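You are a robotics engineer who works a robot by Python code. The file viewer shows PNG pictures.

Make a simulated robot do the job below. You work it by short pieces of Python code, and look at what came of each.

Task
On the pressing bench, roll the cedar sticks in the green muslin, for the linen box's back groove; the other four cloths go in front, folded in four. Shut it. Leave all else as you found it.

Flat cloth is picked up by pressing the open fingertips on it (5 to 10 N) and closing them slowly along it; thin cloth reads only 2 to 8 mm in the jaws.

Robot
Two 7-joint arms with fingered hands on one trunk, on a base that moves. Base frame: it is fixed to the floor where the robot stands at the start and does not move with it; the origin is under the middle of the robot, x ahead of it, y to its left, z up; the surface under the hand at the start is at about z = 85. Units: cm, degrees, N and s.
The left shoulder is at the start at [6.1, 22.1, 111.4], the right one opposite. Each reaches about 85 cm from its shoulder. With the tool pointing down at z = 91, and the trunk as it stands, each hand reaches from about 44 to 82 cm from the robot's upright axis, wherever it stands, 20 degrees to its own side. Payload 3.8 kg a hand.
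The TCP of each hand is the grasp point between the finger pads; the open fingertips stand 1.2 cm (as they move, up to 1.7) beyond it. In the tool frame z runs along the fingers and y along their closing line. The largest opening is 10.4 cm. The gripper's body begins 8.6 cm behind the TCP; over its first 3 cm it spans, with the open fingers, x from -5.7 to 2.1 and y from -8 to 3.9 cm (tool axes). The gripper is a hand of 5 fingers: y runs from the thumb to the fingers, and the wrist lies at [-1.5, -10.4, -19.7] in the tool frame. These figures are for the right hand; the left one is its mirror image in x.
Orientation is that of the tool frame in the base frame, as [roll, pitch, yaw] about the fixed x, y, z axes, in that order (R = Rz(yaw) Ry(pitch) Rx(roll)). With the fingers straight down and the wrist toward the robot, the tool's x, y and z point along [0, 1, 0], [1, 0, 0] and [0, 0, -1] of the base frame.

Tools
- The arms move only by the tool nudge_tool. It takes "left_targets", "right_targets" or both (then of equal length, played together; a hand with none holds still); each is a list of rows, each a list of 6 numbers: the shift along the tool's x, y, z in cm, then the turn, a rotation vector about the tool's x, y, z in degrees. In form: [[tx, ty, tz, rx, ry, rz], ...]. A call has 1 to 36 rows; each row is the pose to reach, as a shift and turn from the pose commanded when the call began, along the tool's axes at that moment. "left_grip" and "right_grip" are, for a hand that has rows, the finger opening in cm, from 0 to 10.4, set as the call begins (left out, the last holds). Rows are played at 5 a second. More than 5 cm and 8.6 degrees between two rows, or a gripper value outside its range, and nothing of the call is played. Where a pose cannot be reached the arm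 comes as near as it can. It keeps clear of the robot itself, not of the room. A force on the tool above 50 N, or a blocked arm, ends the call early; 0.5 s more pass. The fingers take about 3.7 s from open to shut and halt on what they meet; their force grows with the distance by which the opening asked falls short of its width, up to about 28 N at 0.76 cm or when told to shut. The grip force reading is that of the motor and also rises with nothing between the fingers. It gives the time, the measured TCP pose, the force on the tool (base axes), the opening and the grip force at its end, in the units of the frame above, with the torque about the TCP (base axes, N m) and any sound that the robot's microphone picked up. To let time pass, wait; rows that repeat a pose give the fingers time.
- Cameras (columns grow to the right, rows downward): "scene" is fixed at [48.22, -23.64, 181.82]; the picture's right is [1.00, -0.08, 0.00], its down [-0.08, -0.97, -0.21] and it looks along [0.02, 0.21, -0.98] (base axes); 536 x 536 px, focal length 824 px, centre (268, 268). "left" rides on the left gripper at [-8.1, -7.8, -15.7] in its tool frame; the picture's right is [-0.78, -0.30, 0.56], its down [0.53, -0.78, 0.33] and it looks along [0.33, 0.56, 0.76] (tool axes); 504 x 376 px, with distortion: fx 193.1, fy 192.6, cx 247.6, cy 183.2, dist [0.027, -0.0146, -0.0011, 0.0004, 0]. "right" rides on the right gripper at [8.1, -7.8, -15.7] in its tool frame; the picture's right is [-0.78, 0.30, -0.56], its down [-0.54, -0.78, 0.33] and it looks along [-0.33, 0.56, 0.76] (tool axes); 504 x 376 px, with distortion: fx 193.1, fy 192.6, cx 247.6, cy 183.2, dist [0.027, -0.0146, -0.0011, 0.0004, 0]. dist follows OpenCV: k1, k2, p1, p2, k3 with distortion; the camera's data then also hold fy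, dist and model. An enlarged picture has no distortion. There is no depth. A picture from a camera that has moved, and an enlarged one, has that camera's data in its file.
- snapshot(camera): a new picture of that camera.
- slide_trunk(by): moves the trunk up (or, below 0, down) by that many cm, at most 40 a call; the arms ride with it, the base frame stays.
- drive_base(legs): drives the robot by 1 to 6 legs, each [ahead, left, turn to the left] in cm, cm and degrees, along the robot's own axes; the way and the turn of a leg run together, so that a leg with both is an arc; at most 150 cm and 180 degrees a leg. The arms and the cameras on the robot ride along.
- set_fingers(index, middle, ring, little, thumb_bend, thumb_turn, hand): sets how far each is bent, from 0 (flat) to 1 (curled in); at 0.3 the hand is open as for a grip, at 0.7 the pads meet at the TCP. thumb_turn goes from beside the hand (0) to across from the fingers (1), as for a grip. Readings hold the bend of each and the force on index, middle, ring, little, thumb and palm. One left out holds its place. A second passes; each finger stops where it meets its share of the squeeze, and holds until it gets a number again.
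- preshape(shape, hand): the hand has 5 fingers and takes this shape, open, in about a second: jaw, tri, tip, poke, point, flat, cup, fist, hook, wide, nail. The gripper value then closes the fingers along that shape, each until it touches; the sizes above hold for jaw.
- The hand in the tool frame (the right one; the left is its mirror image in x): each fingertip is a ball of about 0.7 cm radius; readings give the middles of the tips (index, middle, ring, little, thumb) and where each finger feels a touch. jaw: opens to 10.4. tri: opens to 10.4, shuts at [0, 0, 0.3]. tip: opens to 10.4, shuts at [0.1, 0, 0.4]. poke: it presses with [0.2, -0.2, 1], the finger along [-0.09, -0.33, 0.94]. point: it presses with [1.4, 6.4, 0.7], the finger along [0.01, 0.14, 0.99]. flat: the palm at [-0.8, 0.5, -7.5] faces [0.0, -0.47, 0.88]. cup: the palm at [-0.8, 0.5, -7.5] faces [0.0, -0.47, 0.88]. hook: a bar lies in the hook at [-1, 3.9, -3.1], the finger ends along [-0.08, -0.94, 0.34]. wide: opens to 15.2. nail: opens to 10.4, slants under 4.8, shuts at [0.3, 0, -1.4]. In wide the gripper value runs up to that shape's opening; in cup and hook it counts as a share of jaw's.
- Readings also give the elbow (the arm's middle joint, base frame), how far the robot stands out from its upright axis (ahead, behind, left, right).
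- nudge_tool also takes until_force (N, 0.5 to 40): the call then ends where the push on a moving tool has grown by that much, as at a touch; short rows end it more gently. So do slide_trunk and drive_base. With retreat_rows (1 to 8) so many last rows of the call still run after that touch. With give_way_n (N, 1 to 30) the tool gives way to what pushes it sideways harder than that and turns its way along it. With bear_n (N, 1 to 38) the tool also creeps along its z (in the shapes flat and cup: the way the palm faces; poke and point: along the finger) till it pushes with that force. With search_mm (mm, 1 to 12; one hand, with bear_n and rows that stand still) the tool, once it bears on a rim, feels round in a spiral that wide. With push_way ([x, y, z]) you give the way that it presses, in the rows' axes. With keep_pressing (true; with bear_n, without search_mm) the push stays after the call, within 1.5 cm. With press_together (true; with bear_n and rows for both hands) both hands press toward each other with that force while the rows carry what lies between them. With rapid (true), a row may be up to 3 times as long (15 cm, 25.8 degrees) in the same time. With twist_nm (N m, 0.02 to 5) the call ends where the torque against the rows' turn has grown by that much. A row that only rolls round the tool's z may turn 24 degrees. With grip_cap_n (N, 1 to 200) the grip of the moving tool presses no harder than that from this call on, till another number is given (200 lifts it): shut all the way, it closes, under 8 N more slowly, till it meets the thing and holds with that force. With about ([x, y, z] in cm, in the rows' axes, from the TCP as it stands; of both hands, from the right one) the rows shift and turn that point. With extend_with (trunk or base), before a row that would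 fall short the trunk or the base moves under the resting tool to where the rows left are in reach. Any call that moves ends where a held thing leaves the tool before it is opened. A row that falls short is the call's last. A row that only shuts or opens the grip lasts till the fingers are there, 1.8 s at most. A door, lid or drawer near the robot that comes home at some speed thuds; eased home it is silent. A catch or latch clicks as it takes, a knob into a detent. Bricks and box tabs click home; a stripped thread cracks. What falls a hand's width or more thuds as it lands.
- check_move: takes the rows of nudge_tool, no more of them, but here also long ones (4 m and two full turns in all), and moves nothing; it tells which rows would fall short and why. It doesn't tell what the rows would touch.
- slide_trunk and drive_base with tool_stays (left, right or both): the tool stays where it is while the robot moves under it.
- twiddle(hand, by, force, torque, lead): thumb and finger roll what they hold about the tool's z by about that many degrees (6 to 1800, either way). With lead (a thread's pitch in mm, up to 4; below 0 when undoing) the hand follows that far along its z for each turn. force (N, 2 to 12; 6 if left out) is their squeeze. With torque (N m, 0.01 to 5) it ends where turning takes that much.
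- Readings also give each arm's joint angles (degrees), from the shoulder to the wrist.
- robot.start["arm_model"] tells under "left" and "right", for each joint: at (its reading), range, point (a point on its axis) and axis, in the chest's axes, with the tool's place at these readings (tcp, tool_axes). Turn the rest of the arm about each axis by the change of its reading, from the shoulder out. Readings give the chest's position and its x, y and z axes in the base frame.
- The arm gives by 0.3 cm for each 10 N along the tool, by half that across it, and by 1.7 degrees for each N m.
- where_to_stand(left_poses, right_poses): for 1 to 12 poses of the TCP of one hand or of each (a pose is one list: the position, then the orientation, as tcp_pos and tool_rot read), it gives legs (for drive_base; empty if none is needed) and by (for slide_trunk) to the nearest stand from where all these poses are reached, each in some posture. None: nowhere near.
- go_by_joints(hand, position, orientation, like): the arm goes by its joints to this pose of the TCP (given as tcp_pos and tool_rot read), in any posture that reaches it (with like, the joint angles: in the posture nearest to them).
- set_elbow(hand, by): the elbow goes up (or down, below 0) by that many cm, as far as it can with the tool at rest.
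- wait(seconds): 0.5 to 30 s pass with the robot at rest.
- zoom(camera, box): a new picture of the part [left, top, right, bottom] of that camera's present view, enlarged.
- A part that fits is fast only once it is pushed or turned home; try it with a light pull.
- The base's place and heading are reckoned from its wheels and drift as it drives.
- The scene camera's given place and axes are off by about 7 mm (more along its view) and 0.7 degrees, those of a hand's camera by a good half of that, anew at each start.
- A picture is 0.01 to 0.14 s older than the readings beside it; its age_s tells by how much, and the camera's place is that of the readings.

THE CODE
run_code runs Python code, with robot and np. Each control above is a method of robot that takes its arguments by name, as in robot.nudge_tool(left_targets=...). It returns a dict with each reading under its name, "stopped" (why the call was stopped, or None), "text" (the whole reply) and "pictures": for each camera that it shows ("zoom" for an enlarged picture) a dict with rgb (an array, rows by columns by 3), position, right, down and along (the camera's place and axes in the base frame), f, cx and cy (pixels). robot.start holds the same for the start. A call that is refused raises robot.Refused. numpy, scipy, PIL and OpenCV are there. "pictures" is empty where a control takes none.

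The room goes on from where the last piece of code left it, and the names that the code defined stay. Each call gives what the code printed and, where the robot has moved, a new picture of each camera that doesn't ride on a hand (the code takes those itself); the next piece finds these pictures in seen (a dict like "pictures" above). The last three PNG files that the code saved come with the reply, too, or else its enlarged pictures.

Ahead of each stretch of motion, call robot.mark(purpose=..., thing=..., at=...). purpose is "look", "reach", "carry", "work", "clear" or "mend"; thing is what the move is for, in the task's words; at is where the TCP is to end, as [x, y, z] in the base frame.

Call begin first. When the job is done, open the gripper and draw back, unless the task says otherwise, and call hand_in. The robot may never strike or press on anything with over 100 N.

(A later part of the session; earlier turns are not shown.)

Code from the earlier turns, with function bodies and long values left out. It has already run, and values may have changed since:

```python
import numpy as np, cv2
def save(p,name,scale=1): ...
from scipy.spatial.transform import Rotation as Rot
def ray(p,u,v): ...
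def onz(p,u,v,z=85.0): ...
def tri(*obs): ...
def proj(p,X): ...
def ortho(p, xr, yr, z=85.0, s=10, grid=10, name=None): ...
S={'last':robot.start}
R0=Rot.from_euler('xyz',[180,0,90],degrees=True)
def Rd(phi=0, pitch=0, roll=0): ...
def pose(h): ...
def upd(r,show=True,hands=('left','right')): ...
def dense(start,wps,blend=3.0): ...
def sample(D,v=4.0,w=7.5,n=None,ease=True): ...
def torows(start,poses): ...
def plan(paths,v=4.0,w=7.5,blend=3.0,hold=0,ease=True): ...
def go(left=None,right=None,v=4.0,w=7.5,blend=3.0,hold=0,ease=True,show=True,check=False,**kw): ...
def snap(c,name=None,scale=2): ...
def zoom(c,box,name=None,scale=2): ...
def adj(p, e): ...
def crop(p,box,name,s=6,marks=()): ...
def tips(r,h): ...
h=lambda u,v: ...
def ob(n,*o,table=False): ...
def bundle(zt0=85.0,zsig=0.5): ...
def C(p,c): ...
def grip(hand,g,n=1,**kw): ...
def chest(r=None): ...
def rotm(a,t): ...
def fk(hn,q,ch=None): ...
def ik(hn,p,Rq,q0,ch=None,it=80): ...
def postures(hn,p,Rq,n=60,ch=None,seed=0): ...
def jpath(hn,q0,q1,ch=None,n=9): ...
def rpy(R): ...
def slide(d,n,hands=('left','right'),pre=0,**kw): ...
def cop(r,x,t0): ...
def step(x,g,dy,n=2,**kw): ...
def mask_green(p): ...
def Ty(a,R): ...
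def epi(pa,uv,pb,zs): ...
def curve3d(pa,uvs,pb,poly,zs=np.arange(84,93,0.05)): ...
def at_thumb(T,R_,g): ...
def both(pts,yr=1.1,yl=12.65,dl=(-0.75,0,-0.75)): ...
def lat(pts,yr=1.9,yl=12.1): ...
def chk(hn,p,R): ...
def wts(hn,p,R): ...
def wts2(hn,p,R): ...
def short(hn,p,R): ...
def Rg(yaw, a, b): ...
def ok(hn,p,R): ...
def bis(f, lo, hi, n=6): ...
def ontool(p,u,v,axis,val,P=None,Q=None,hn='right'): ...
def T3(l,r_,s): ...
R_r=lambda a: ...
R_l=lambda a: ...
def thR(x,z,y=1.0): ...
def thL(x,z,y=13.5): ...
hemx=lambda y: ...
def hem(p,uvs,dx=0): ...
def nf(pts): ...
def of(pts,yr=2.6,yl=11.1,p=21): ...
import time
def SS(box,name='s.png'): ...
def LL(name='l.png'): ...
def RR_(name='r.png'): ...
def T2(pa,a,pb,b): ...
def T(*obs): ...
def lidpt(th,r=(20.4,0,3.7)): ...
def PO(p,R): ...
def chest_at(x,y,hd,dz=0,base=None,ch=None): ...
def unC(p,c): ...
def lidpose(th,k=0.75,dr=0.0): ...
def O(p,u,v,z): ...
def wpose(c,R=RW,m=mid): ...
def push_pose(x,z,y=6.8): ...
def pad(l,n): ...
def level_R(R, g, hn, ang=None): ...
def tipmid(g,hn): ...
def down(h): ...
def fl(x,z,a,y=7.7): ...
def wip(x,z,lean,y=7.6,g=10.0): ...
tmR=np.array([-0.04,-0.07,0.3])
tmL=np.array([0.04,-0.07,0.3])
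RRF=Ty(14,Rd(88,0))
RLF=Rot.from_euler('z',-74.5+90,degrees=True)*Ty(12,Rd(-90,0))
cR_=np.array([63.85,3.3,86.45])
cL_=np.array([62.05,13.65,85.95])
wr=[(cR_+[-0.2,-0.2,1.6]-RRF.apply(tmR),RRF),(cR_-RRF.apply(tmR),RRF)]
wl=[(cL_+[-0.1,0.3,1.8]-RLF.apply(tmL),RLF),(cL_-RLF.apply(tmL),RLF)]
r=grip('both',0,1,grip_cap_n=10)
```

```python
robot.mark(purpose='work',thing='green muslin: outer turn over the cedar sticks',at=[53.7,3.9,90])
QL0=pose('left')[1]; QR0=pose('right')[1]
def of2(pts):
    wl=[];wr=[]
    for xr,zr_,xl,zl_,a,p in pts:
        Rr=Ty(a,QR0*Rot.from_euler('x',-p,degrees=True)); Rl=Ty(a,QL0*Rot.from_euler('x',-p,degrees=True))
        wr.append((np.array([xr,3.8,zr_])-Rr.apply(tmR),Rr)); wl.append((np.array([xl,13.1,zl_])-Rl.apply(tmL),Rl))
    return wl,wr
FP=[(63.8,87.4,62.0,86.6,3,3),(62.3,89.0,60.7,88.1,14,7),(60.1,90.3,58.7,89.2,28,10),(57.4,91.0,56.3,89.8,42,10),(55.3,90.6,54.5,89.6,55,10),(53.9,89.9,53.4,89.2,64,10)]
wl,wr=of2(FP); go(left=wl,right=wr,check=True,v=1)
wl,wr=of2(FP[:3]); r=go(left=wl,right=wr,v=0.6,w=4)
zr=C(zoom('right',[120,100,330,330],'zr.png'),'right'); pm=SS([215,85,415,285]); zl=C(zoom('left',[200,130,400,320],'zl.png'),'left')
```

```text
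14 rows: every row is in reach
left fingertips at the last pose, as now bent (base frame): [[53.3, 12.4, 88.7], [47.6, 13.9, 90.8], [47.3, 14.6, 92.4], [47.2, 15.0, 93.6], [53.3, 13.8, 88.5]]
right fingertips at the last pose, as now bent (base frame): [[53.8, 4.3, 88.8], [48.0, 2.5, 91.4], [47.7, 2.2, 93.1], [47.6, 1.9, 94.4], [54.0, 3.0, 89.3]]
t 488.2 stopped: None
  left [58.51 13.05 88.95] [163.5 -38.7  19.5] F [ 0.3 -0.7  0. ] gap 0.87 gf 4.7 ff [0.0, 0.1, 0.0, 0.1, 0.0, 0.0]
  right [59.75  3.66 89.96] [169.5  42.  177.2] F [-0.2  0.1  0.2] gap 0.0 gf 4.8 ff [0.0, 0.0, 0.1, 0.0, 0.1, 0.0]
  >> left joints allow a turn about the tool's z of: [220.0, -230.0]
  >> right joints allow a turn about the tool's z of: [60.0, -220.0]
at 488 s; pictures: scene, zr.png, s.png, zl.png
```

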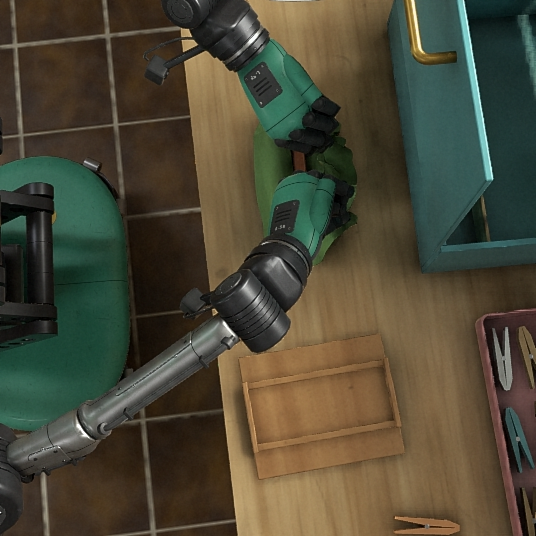

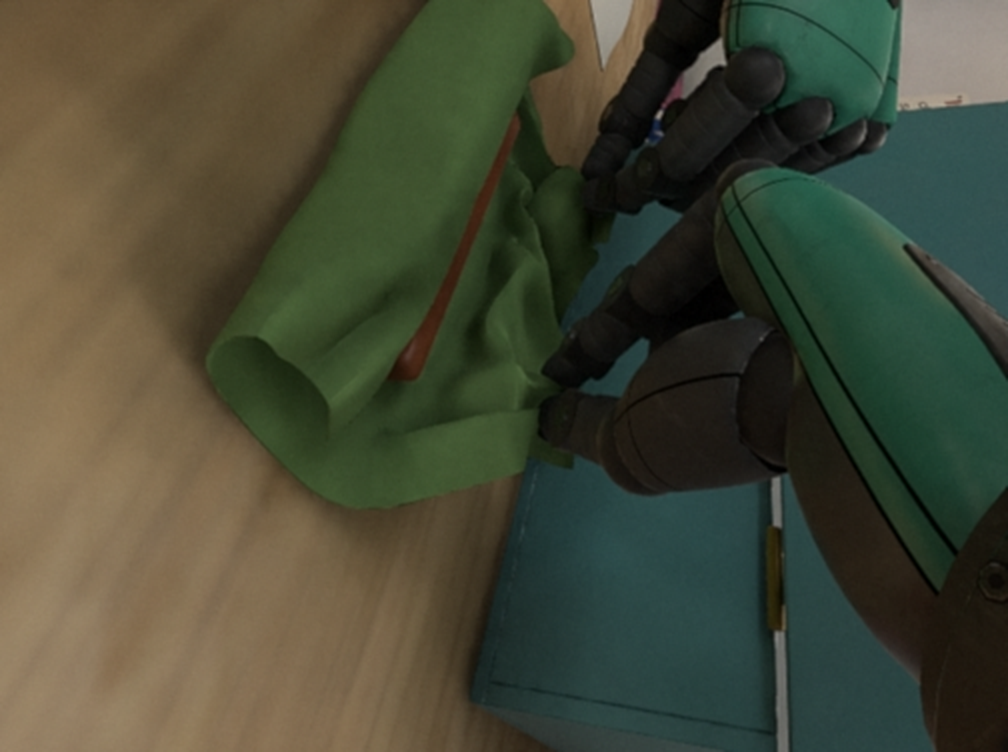

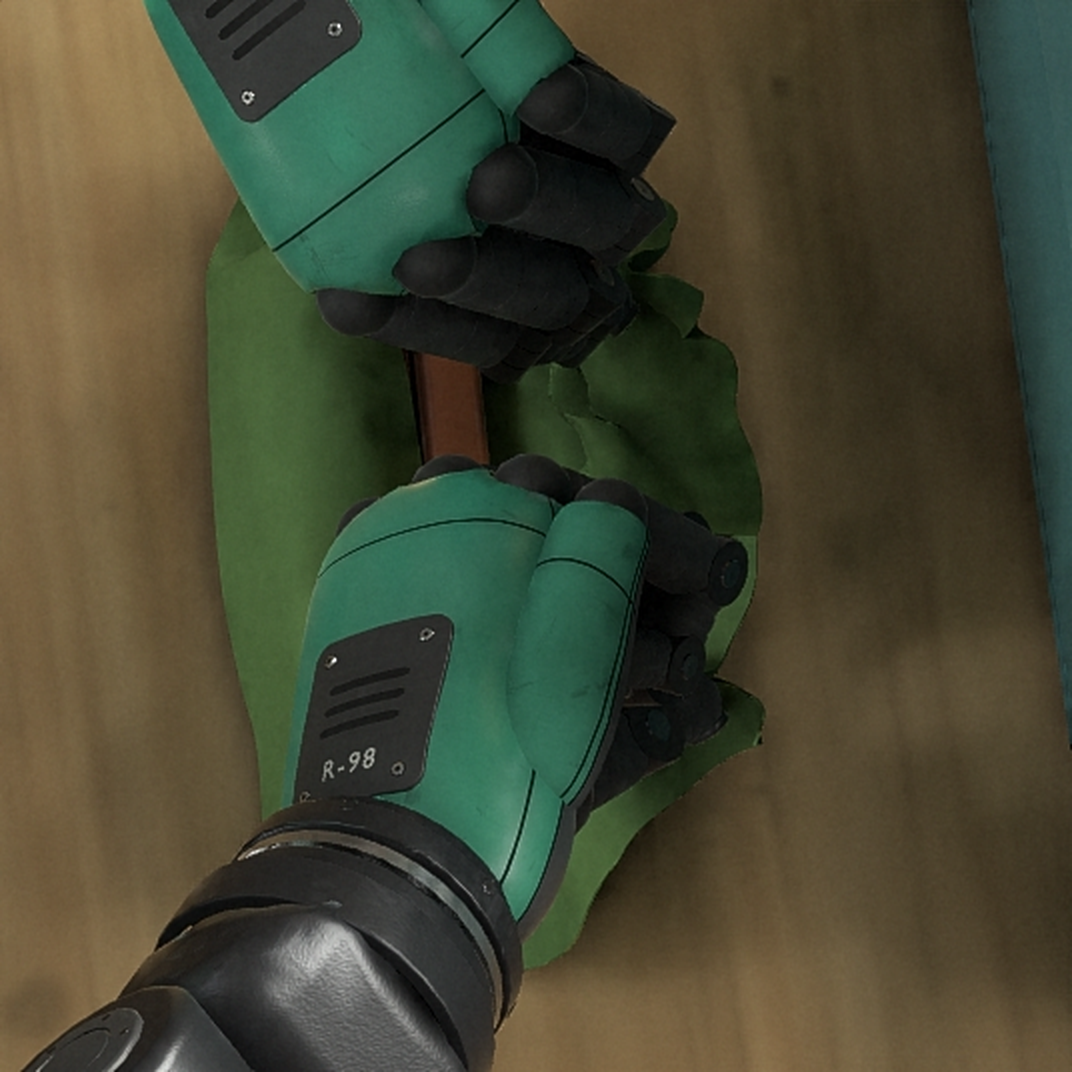

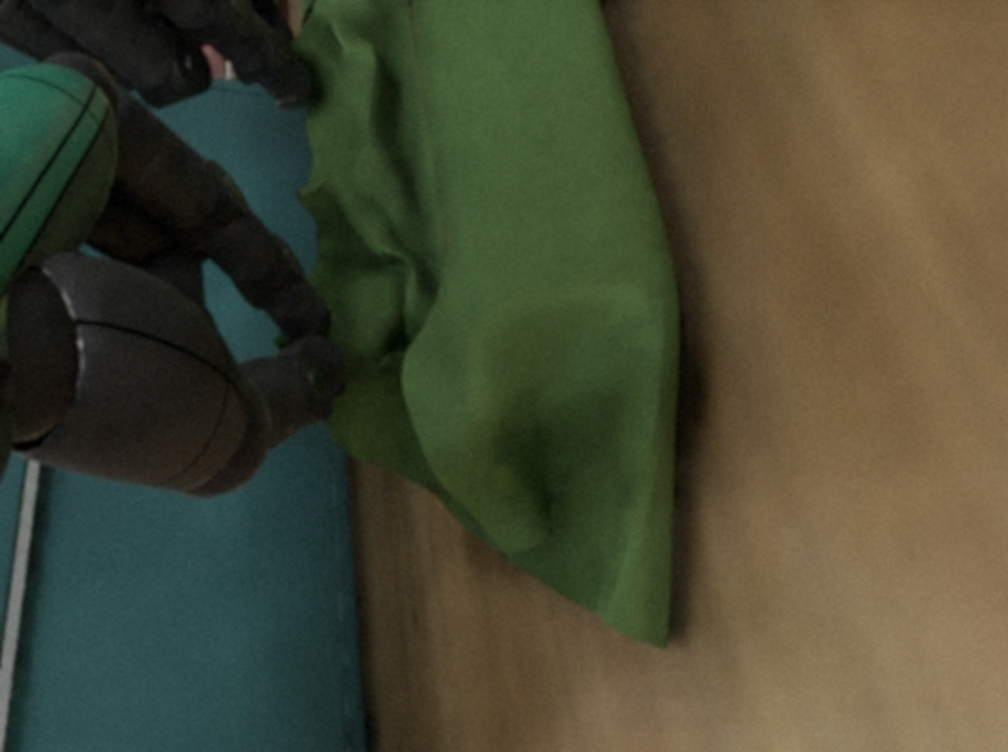

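```python
def of2(pts,yr=3.3,yl=13.5):
    wl=[];wr=[]
    for xr,zr_,xl,zl_,a,p in pts:
        Rr=Ty(a,QR0*Rot.from_euler('x',-p,degrees=True)); Rl=Ty(a,QL0*Rot.from_euler('x',-p,degrees=True))
        wr.append((np.array([xr,yr,zr_])-Rr.apply(tmR),Rr)); wl.append((np.array([xl,yl,zl_])-Rl.apply(tmL),Rl))
    return wl,wr
wl,wr=of2([(57.6,91.0,56.4,89.9,42,10),(55.6,90.7,54.7,89.7,55,10),(54.4,90.1,53.7,89.3,62,10)])
r=go(left=wl,right=wr,v=0.6,w=4)
zr=C(zoom('right',[140,100,330,330],'zr.png'),'right'); pm=SS([215,85,415,285]); zl=C(zoom('left',[200,130,400,320],'zl.png'),'left')
```

```text
t 491.1 stopped: None
  left [53.49 13.52 89.32] [130.4 -68.1  46.8] F [ 0.1 -0.2 -0.1] gap 0.87 gf 4.1 ff [0.0, 0.0, 0.0, 0.1, 0.1, 0.0]
  right [54.15  3.34 90.03] [162.3  76.1 171.2] F [-0.1  0.4  0.3] gap 0.0 gf 4.1 ff [0.0, 0.1, 0.0, 0.1, 0.0, 0.0]
  >> left joints allow a turn about the tool's z of: [50.0, -260.0]
  >> right joints allow a turn about the tool's z of: [60.0, -200.0]
at 491 s; pictures: scene, zr.png, s.png, zl.png
```

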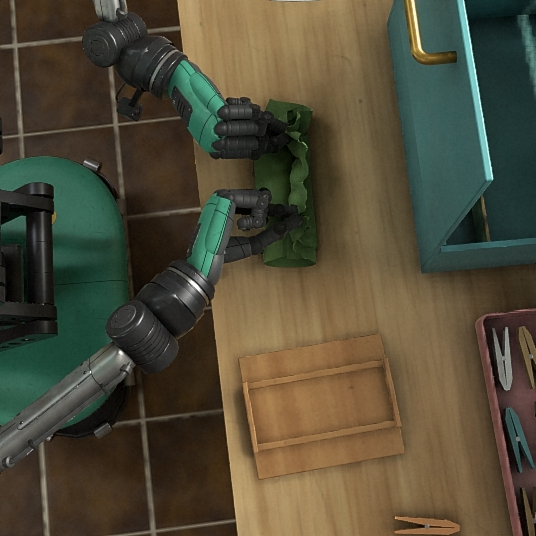

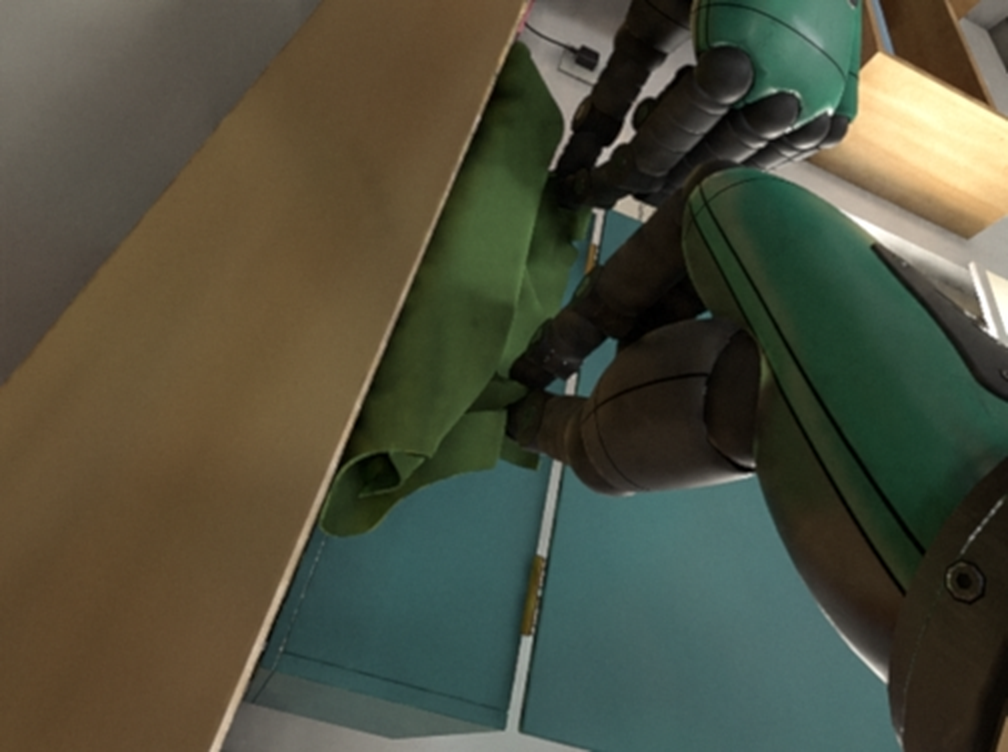

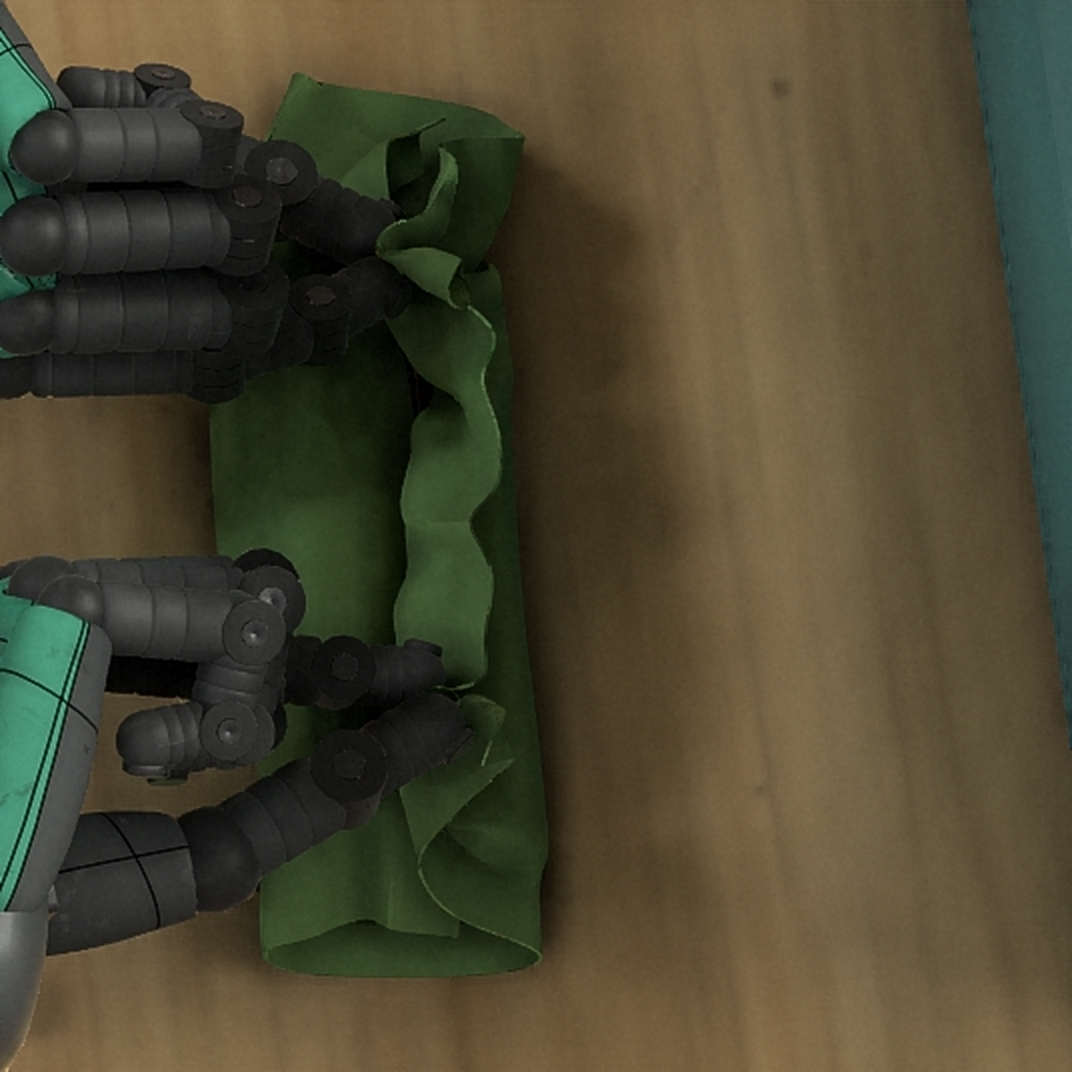

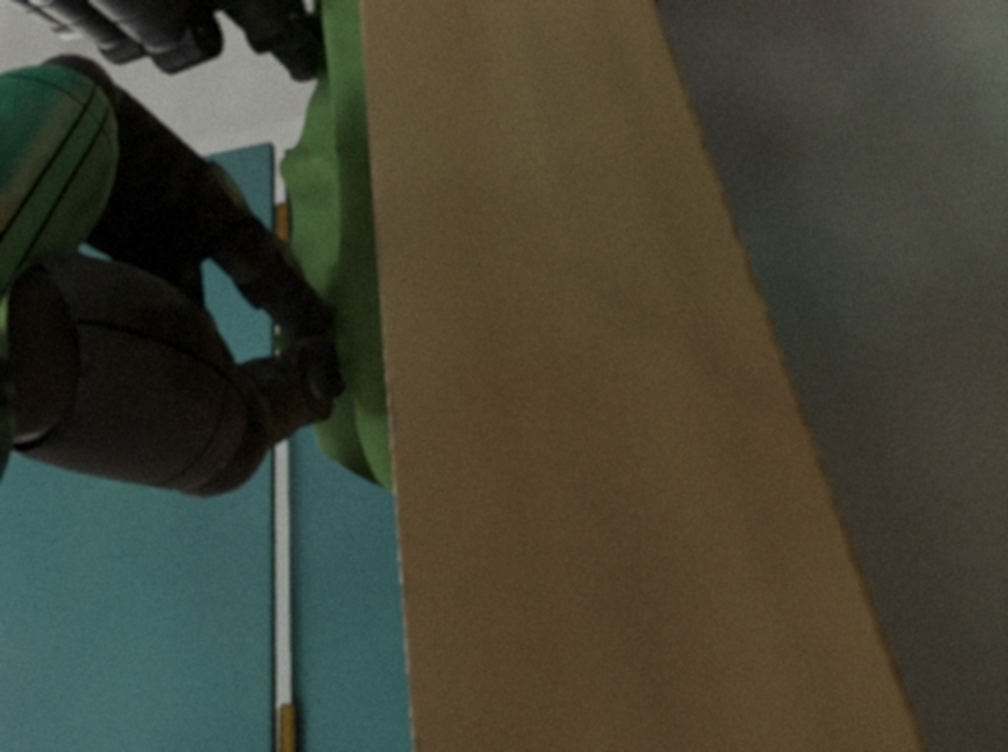

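```python
wl,wr=of2([(53.3,89.8,52.8,89.15,68,10)],yr=3.1,yl=13.7)
r=go(left=wl,right=wr,v=0.4,w=4)
pm=SS([215,85,415,285]); zr=C(zoom('right',[140,100,330,330],'zr.png'),'right')
```

```text
t 492.5 stopped: None
  left [52.44 13.61 89.22] [118.4 -72.2  58.2] F [ 0.1 -0.9  0.2] gap 0.87 gf 4.2 ff [0.1, 0.1, 0.1, 0.0, 0.0, 0.0]
  right [52.93  3.11 89.86] [153.   82.3 161.8] F [-0.1  0.3  0.3] gap 0.0 gf 4.2 ff [0.0, 0.0, 0.0, 0.0, 0.1, 0.0]
  >> left joints allow a turn about the tool's z of: [50.0, -260.0]
  >> right joints allow a turn about the tool's z of: [60.0, 0.0]
at 493 s; pictures: scene, s.png, zr.png
```

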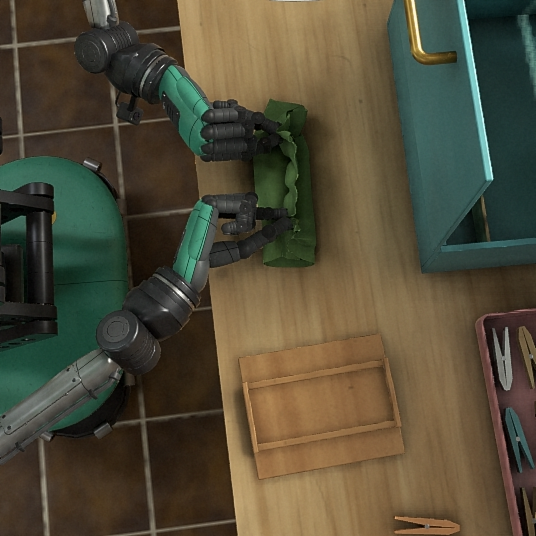

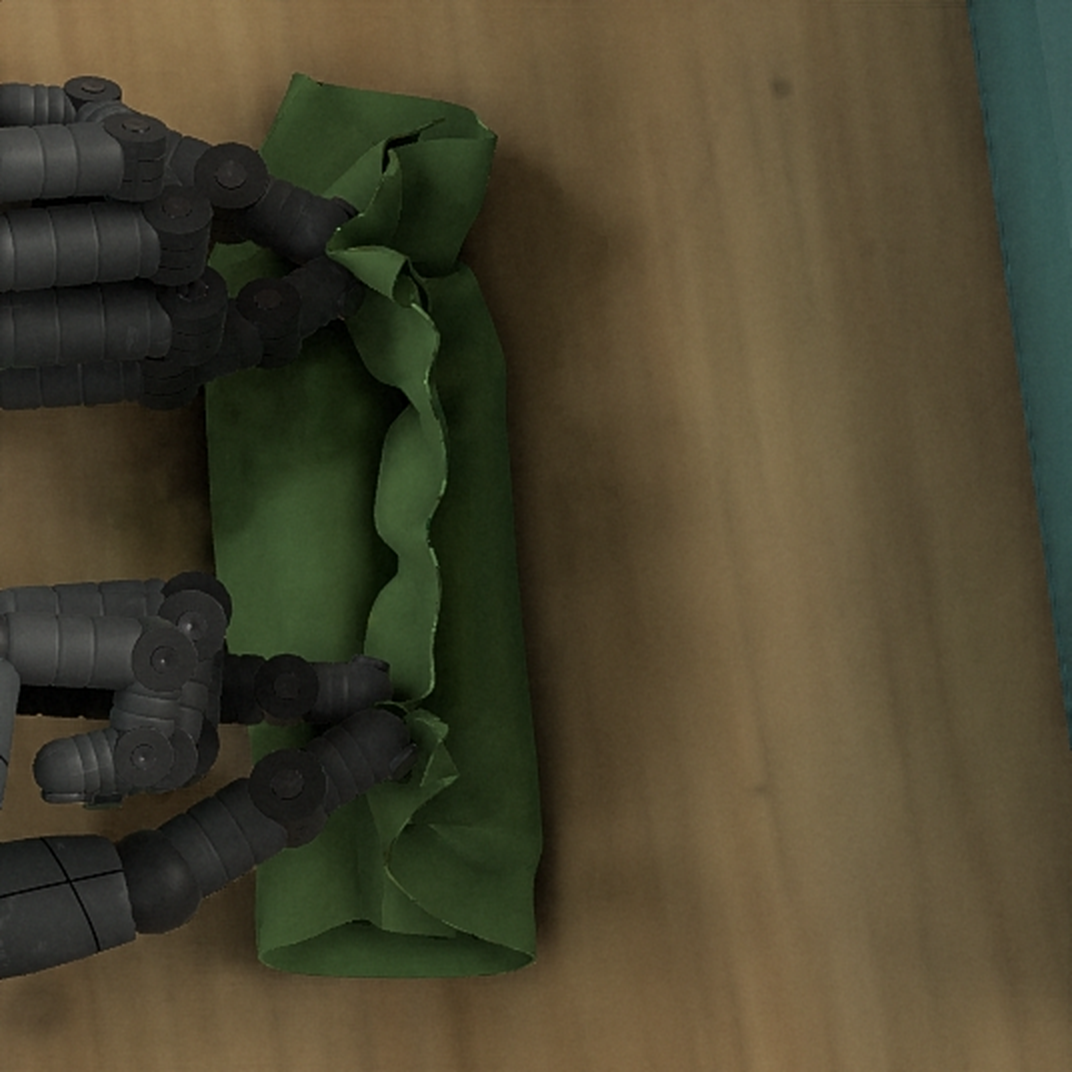

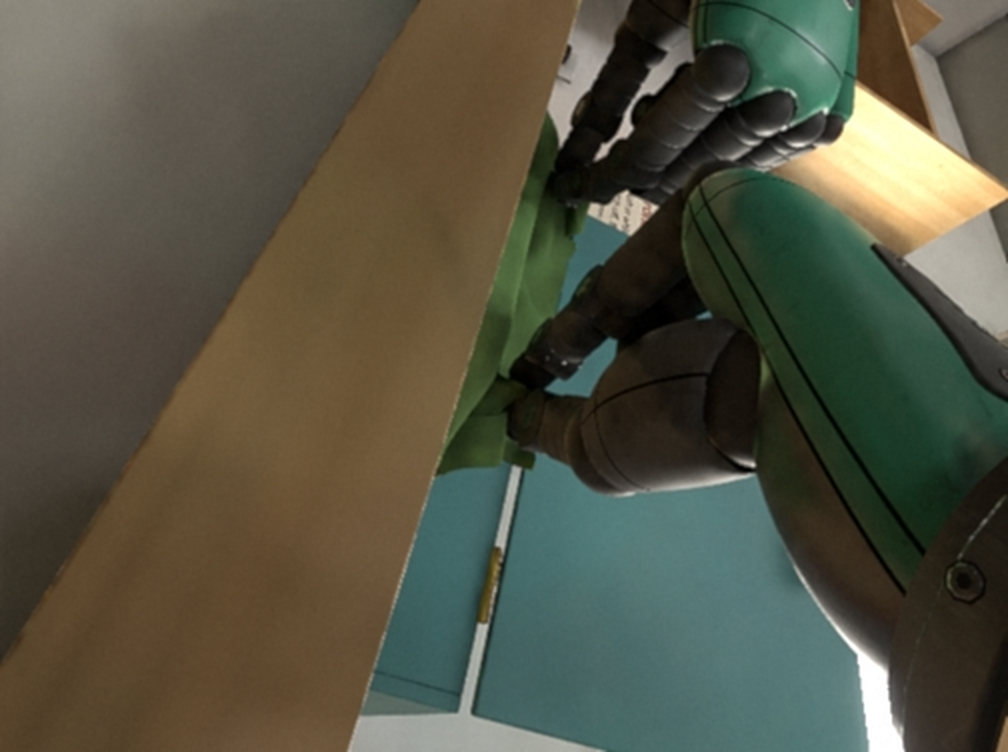

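```python
robot.mark(purpose='clear',thing='green muslin',at=[49,2.5,91])
grip('both',1.8,3,grip_cap_n=200)
wl,wr=of2([(51.6,90.1,51.1,89.5,64,10),(49.3,91.0,48.8,90.3,50,10)],yr=3.0,yl=13.8)
go(left=wl,right=wr,check=True)
r=go(left=wl,right=wr,v=0.7,w=4)
pm=SS([215,85,415,285]); zr=C(zoom('right',[140,100,330,330],'zr.png'),'right'); zl=C(zoom('left',[200,130,400,320],'zl.png'),'left')
```

```text
t 494.3 stopped: None
  left [52.44 13.61 89.16] [118.4 -72.2  58.2] F [ 0.1 -0.4  0.1] gap 1.9 gf 0.0 ff [0.0, 0.0, 0.1, 0.0, 0.0, 0.0]
  right [52.95  3.1  89.86] [152.7  82.1 161.5] F [-0.2  0.3  0.2] gap 1.54 gf 2.5 ff [0.1, 0.0, 0.0, 0.0, 0.0, 0.1]
  >> left joints allow a turn about the tool's z of: [50.0, -260.0]
  >> right joints allow a turn about the tool's z of: [60.0, 0.0]
4 rows: every row is in reach
left fingertips at the last pose, as now bent (base frame): [[48.9, 12.2, 90.7], [44.7, 14.7, 93.2], [44.6, 15.5, 94.9], [44.5, 16.0, 96.1], [48.7, 15.4, 89.9]]
right fingertips at the last pose, as now bent (base frame): [[49.1, 4.1, 91.0], [44.5, 1.9, 94.0], [44.7, 1.4, 95.8], [44.6, 1.1, 97.1], [49.2, 2.2, 91.0]]
t 496.8 stopped: None
  left [48.5  13.76 90.42] [148.5 -58.6  30.7] F [ 0.4 -0.4 -0.1] gap 1.9 gf 0.1 ff [0.0, 0.0, 0.0, 0.0, 0.0, 0.1]
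  right [48.94  3.08 91.07] [166.8  64.8 175.1] F [0.  0.3 0.1] gap 1.68 gf 0.2 ff [0.0, 0.0, 0.1, 0.0, 0.1, 0.0]
  >> left joints allow a turn about the tool's z of: [30.0, -250.0]
  >> right joints allow a turn about the tool's z of: [140.0, -210.0]
at 497 s; pictures: scene, s.png, zr.png, zl.png
```

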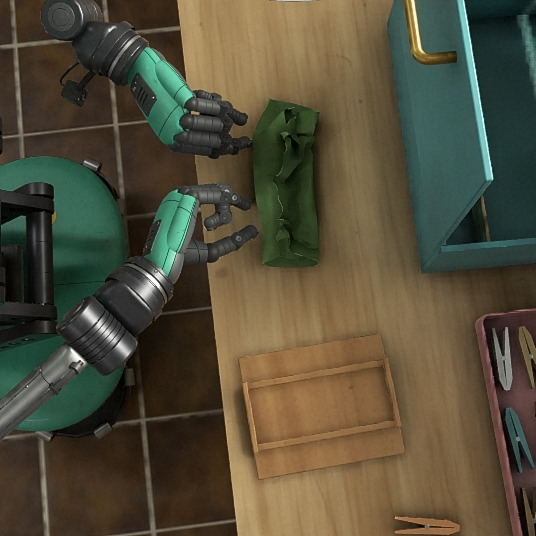

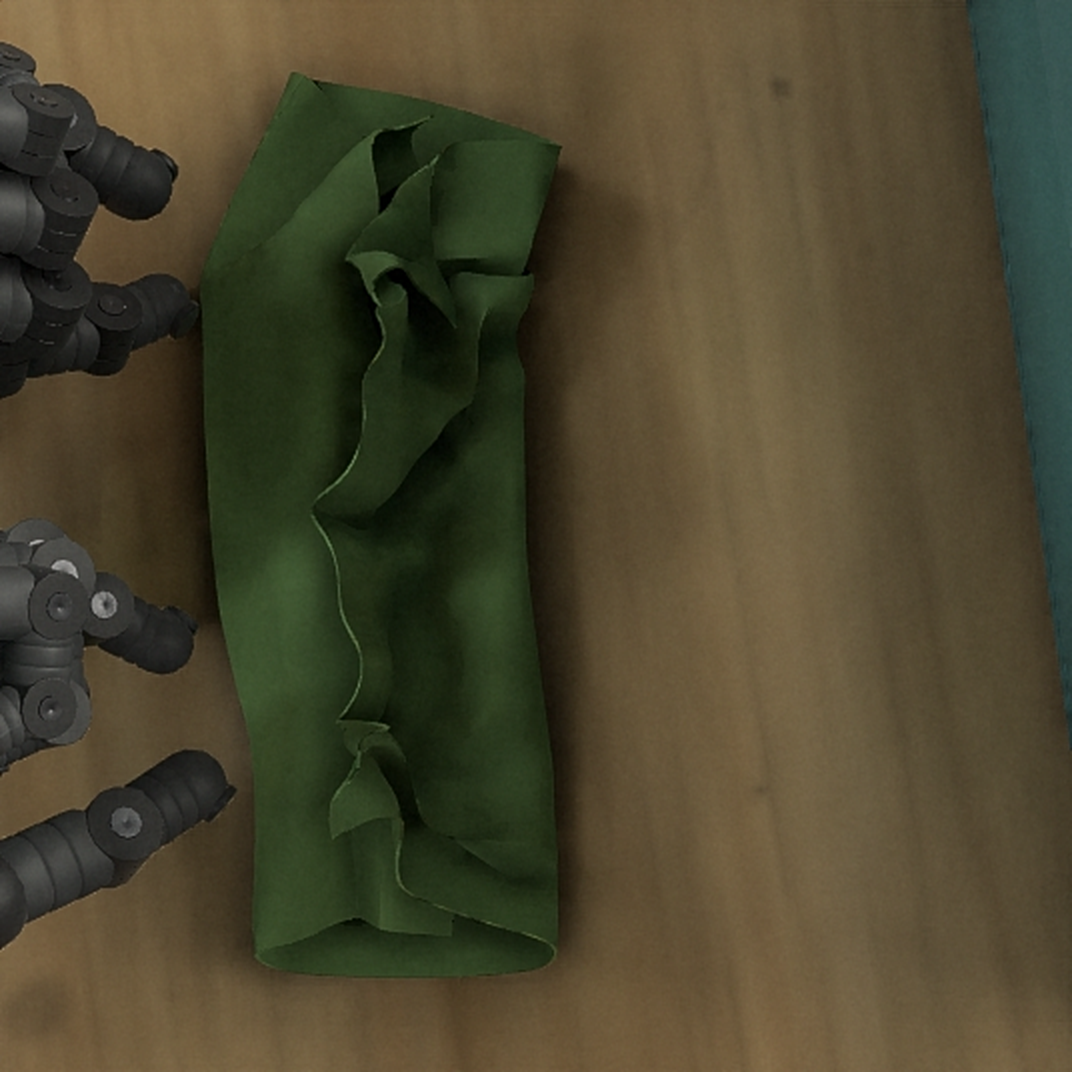

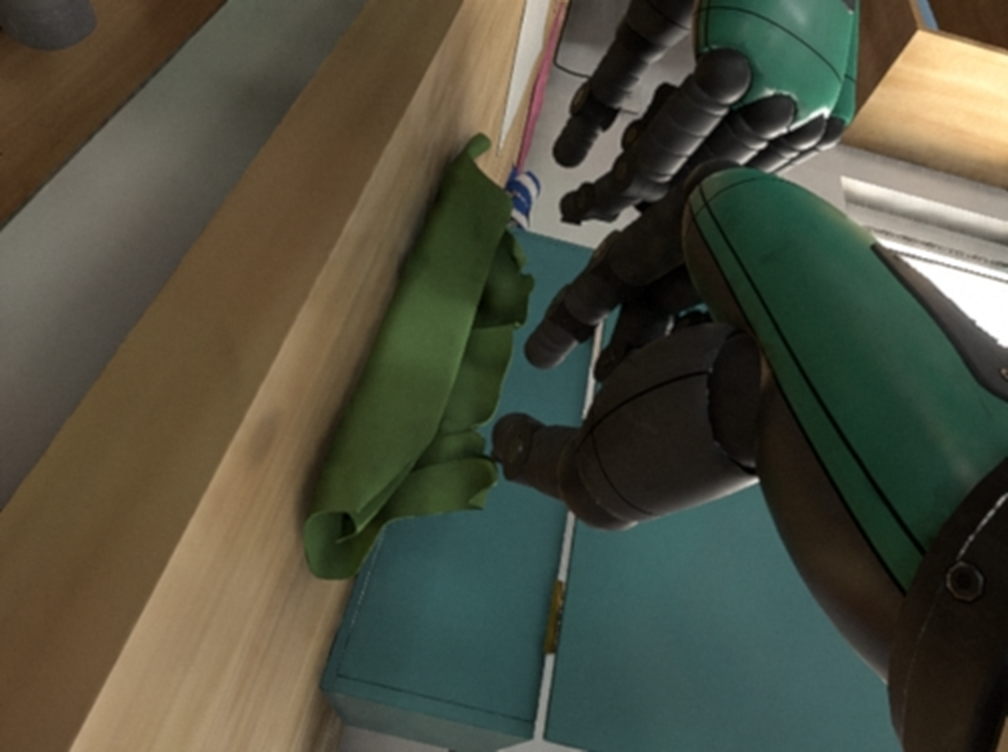

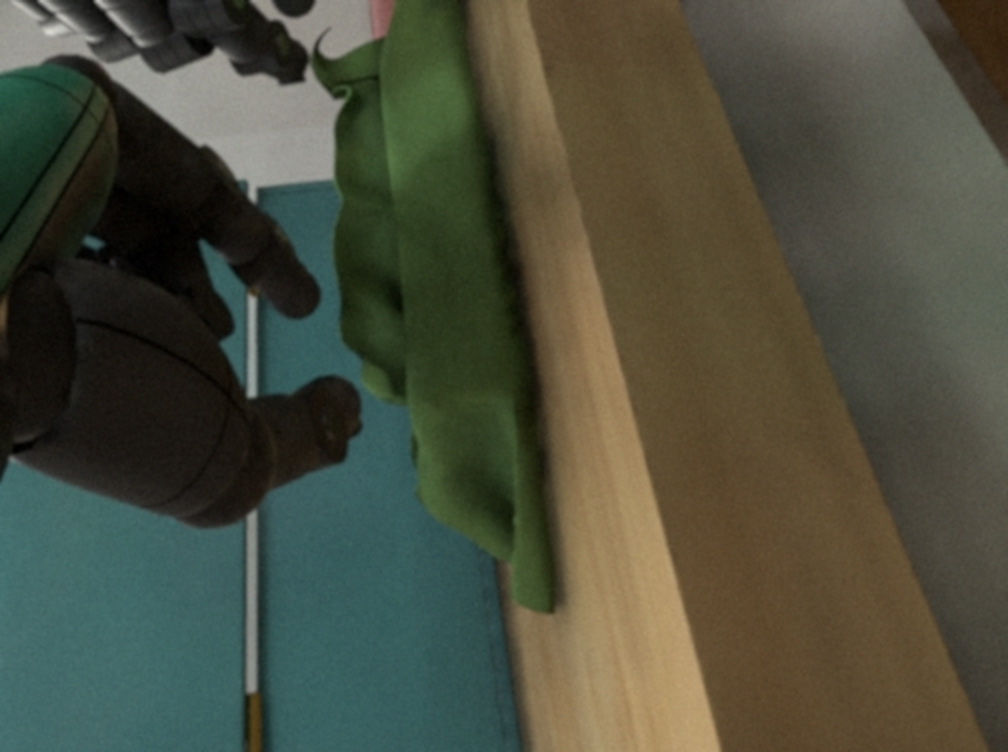

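```python
def boxd(p,c,R,h):
    q=np.abs(R.inv().apply(np.atleast_2d(p)-c))-h
    return np.linalg.norm(np.maximum(q,0),axis=1)+np.minimum(q.max(1),0)
I3=Rot.identity()
def mkobs(x0=69.5,y0=-3.8,y1=29.5,th=94.8):
    yc=(y0+y1)/2; hy=(y1-y0)/2; Rl=Rot.from_euler('y',-th,degrees=True); hg=np.array([x0+0.3,yc,96.0])
    return dict(lid=(hg+Rl.apply([12,0,0]),Rl,np.array([12,hy,0.35])),handle=(hg+Rl.apply([21.2,0,2.2]),Rl,np.array([0.5,4.6,1.9])),
      near=(np.array([x0+0.3,yc,90.4]),I3,np.array([0.3,hy,5.3])),far=(np.array([x0+23.7,yc,90.4]),I3,np.array([0.3,hy,5.3])),
      lw=(np.array([x0+12,y1-0.3,90.4]),I3,np.array([12,0.3,5.3])),rw=(np.array([x0+12,y0+0.3,90.4]),I3,np.array([12,0.3,5.3])),
      div=(np.array([x0+7.13,yc,87.6]),I3,np.array([0.18,hy,2.4])),bench=(np.array([70,30,83.1]),I3,np.array([27.5,150,2.05])),wall=(np.array([102,30,120]),I3,np.array([5,200,100])))
OBSB=mkobs()
def armspheres(hn,q,ch):
    P,R,pts,ax=fk(hn,q,ch); sx=1 if hn=='right' else -1
    S_=[(pts[5]+t*ax[5],3.2,'wrist') for t in (-2,0,2)]
    S_+=[(pts[5]+(pts[4]-pts[5])*t,2.9,'fore') for t in np.linspace(0.1,1,7)]
    S_+=[(pts[4]+(pts[3]-pts[4])*t,3.8,'fore2') for t in (0.3,0.6)]+[(pts[3],6.0,'elbow')]
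    S_+=[(pts[3]+(pts[1]-pts[3])*t,4.5,'upper') for t in (0.3,0.6)]
    for v,rr,n in (((-1.5,-7.5,-14.3),3.6,'adapt'),((-1.5,-5.7,-10.9),3.3,'flange'),((8.1,-7.8,-15.7),2.5,'cam'),((5,-9,-17),2.0,'camarm')):
        S_.append((P+R@np.array([v[0]*sx,v[1],v[2]]),rr,n))
    return S_
def clear(hn,q,ch,obs=None):
    obs=obs or OBSB; S_=armspheres(hn,q,ch); X=np.array([s[0] for s in S_]); rr=np.array([s[1] for s in S_]); best=(99,'','')
    for k,o in obs.items():
        d=boxd(X,*o)-rr; i=d.argmin()
        if d[i]<best[0]: best=(round(float(d[i]),1),S_[i][2],k)
    return best
def Rgr(hn,p,rho,yaw=0.5):
    s=1 if hn=='left' else -1
    return Rot.from_euler('z',yaw,degrees=True)*Rot.from_euler('y',p,degrees=True)*Rot.from_euler('x',-s*rho,degrees=True)*R0
print(Rgr('left',27,15).apply([1.5,-10.4,-19.7]),Rgr('right',27,15).apply([-1.5,-10.4,-19.7]))
import itertools
res=[]
t0=time.time()
for hn,yt,stands in (('left',17.5,[(15,30,-60),(15,45,-60),(16,30,-80),(16,45,-80)]),('right',4.5,[(15,-10,60),(15,-25,60),(13,-18,45),(16,-18,80)])):
  for st in stands:
    for dz in (0,15):
      ch=chest_at(*st,dz)
      for p,rho in ((28,15),):
        R=Rgr(hn,p,rho); out=postures(hn,[74.0,yt,92.7],R,n=14,ch=ch)
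        cl=sorted([(clear(hn,o[0],ch),o[0].round().tolist(),o[1].round().tolist(),round(o[2])) for o in out if o[2]>3],key=lambda a:-a[0][0])
        print(hn,st,dz,p,rho,cl[:1])
print(time.time()-t0)
```

```text
[-0.86  6.54 21.33] [-0.75 -6.55 21.33]
left (15, 30, -60) 0 28 15 [((-0.2, 'wrist', 'lid'), [-39.0, 76.0, 43.0, 111.0, -106.0, 77.0, -99.0], [60.0, 54.0, 114.0], 27)]
left (15, 30, -60) 15 28 15 [((-0.3, 'wrist', 'lid'), [-42.0, 124.0, -10.0, 100.0, -80.0, 14.0, -88.0], [64.0, 38.0, 142.0], 23)]
left (15, 45, -60) 0 28 15 [((-0.3, 'wrist', 'lid'), [-37.0, 136.0, 8.0, 92.0, -58.0, 38.0, -96.0], [62.0, 49.0, 133.0], 11)]
left (15, 45, -60) 15 28 15 [((-0.2, 'fore', 'lid'), [28.0, 44.0, -20.0, 81.0, -137.0, 77.0, -104.0], [59.0, 53.0, 115.0], 27)]
left (16, 30, -80) 0 28 15 [((-0.7, 'fore', 'lid'), [48.0, 136.0, -80.0, 121.0, -77.0, 37.0, -105.0], [59.0, 46.0, 133.0], 11)]
left (16, 30, -80) 15 28 15 [((0.8, 'wrist', 'lid'), [-9.0, 120.0, -61.0, 110.0, -23.0, -1.0, -146.0], [66.0, 31.0, 145.0], 26)]
left (16, 45, -80) 0 28 15 [((-0.2, 'fore', 'lid'), [-8.0, 139.0, -39.0, 109.0, 140.0, -22.0, 71.0], [60.0, 42.0, 139.0], 8)]
left (16, 45, -80) 15 28 15 [((0.3, 'wrist', 'lid'), [-43.0, 132.0, -25.0, 98.0, -18.0, 4.0, -127.0], [64.0, 34.0, 144.0], 15)]
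right (15, -10, 60) 0 28 15 [((0.1, 'wrist', 'lid'), [-15.0, 138.0, -23.0, 108.0, 136.0, -26.0, 63.0], [58.0, -20.0, 137.0], 9)]
right (15, -10, 60) 15 28 15 [((0.1, 'wrist', 'lid'), [-3.0, 47.0, 11.0, 97.0, -134.0, 78.0, -114.0], [54.0, -29.0, 114.0], 30)]
right (15, -25, 60) 0 28 15 [((-0.1, 'wrist', 'lid'), [40.0, 40.0, -9.0, 87.0, -140.0, 101.0, -108.0], [59.0, -29.0, 102.0], 14)]
right (15, -25, 60) 15 28 15 [((-0.1, 'wrist', 'lid'), [33.0, 42.0, -22.0, 76.0, -138.0, 77.0, -106.0], [58.0, -31.0, 115.0], 26)]
right (13, -18, 45) 0 28 15 [((0.1, 'fore', 'lid'), [49.0, 28.0, -16.0, 79.0, -146.0, 100.0, -118.0], [54.0, -26.0, 102.0], 15)]
right (13, -18, 45) 15 28 15 [((0.1, 'wrist', 'lid'), [42.0, 29.0, -26.0, 67.0, -143.0, 78.0, -118.0], [53.0, -28.0, 114.0], 21)]
right (16, -18, 80) 0 28 15 [((0.1, 'wrist', 'lid'), [-7.0, 37.0, 49.0, 113.0, -139.0, 110.0, -116.0], [57.0, -24.0, 97.0], 5)]
right (16, -18, 80) 15 28 15 [((0.2, 'wrist', 'lid'), [-43.0, 135.0, -34.0, 102.0, -100.0, -9.0, -45.0], [62.0, -6.0, 145.0], 12)]
1.665191650390625
at 497 s; pictures: none, as the robot has not moved
```

```python
p=robot.snapshot(camera='scene')
from PIL import Image
Image.fromarray(p['pictures']['scene']['rgb']).resize((1072,1072),Image.LANCZOS).save('s.png')
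```

```text
at 497 s; pictures: s.png
```

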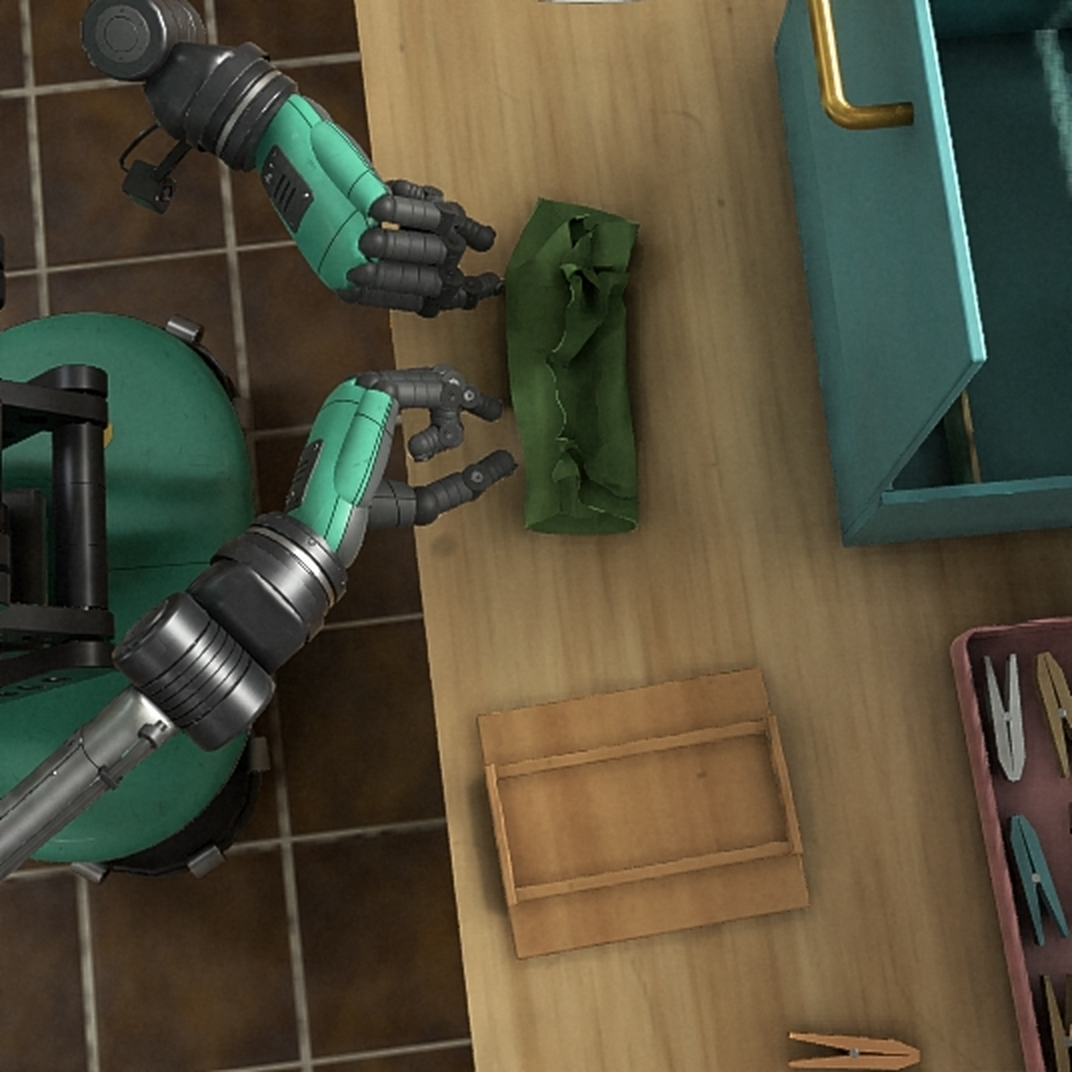

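```python
pl=LL(); pr=RR_(); ps=SS([220,80,350,280],'s.png')
print(S['last']['left_joint_angles'] if 'left_joint_angles' in S['last'] else [k for k in S['last']])
```

```text
['stopped', 'text', 't', 'left_tcp_pos', 'left_tool_rot', 'left_contact_force', 'left_wrist_torque', 'left_finger_gap', 'left_gripper_force', 'left_shape', 'left_bend', 'left_finger forces', 'left_fingertips', 'left_joint angles', 'left_elbow', 'right_tcp_pos', 'right_tool_rot', 'right_contact_force', 'right_wrist_torque', 'right_finger_gap', 'right_gripper_force', 'right_shape', 'right_bend', 'right_finger forces', 'right_fingertips', 'right_joint angles', 'right_elbow', 'trunk travel left (down, up)', 'robot x, y, heading', 'stands out', 'chest position', 'chest axes', 'pictures', 'arm_model', "left joints allow a turn about the tool's z of", "right joints allow a turn about the tool's z of", 'left_mean force', 'right_mean force', 'right_touch', 'right hand out of reach, approached as far as the arm can', 'stopped in row 4 (right hand)', 'stopped in row 6 (right hand)', 'left_touch', 'heard', 'stopped in row 2 (left hand)', 'stopped in row 3 (right hand)', 'left_still pressing with', 'stopped in row 3 (left hand)', 'stopped in row 4 (left hand)', 'stopped in row 5 (right hand)', 'stopped in row 2 (right hand)']
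at 497 s; pictures: l.png, r.png, s.png
```

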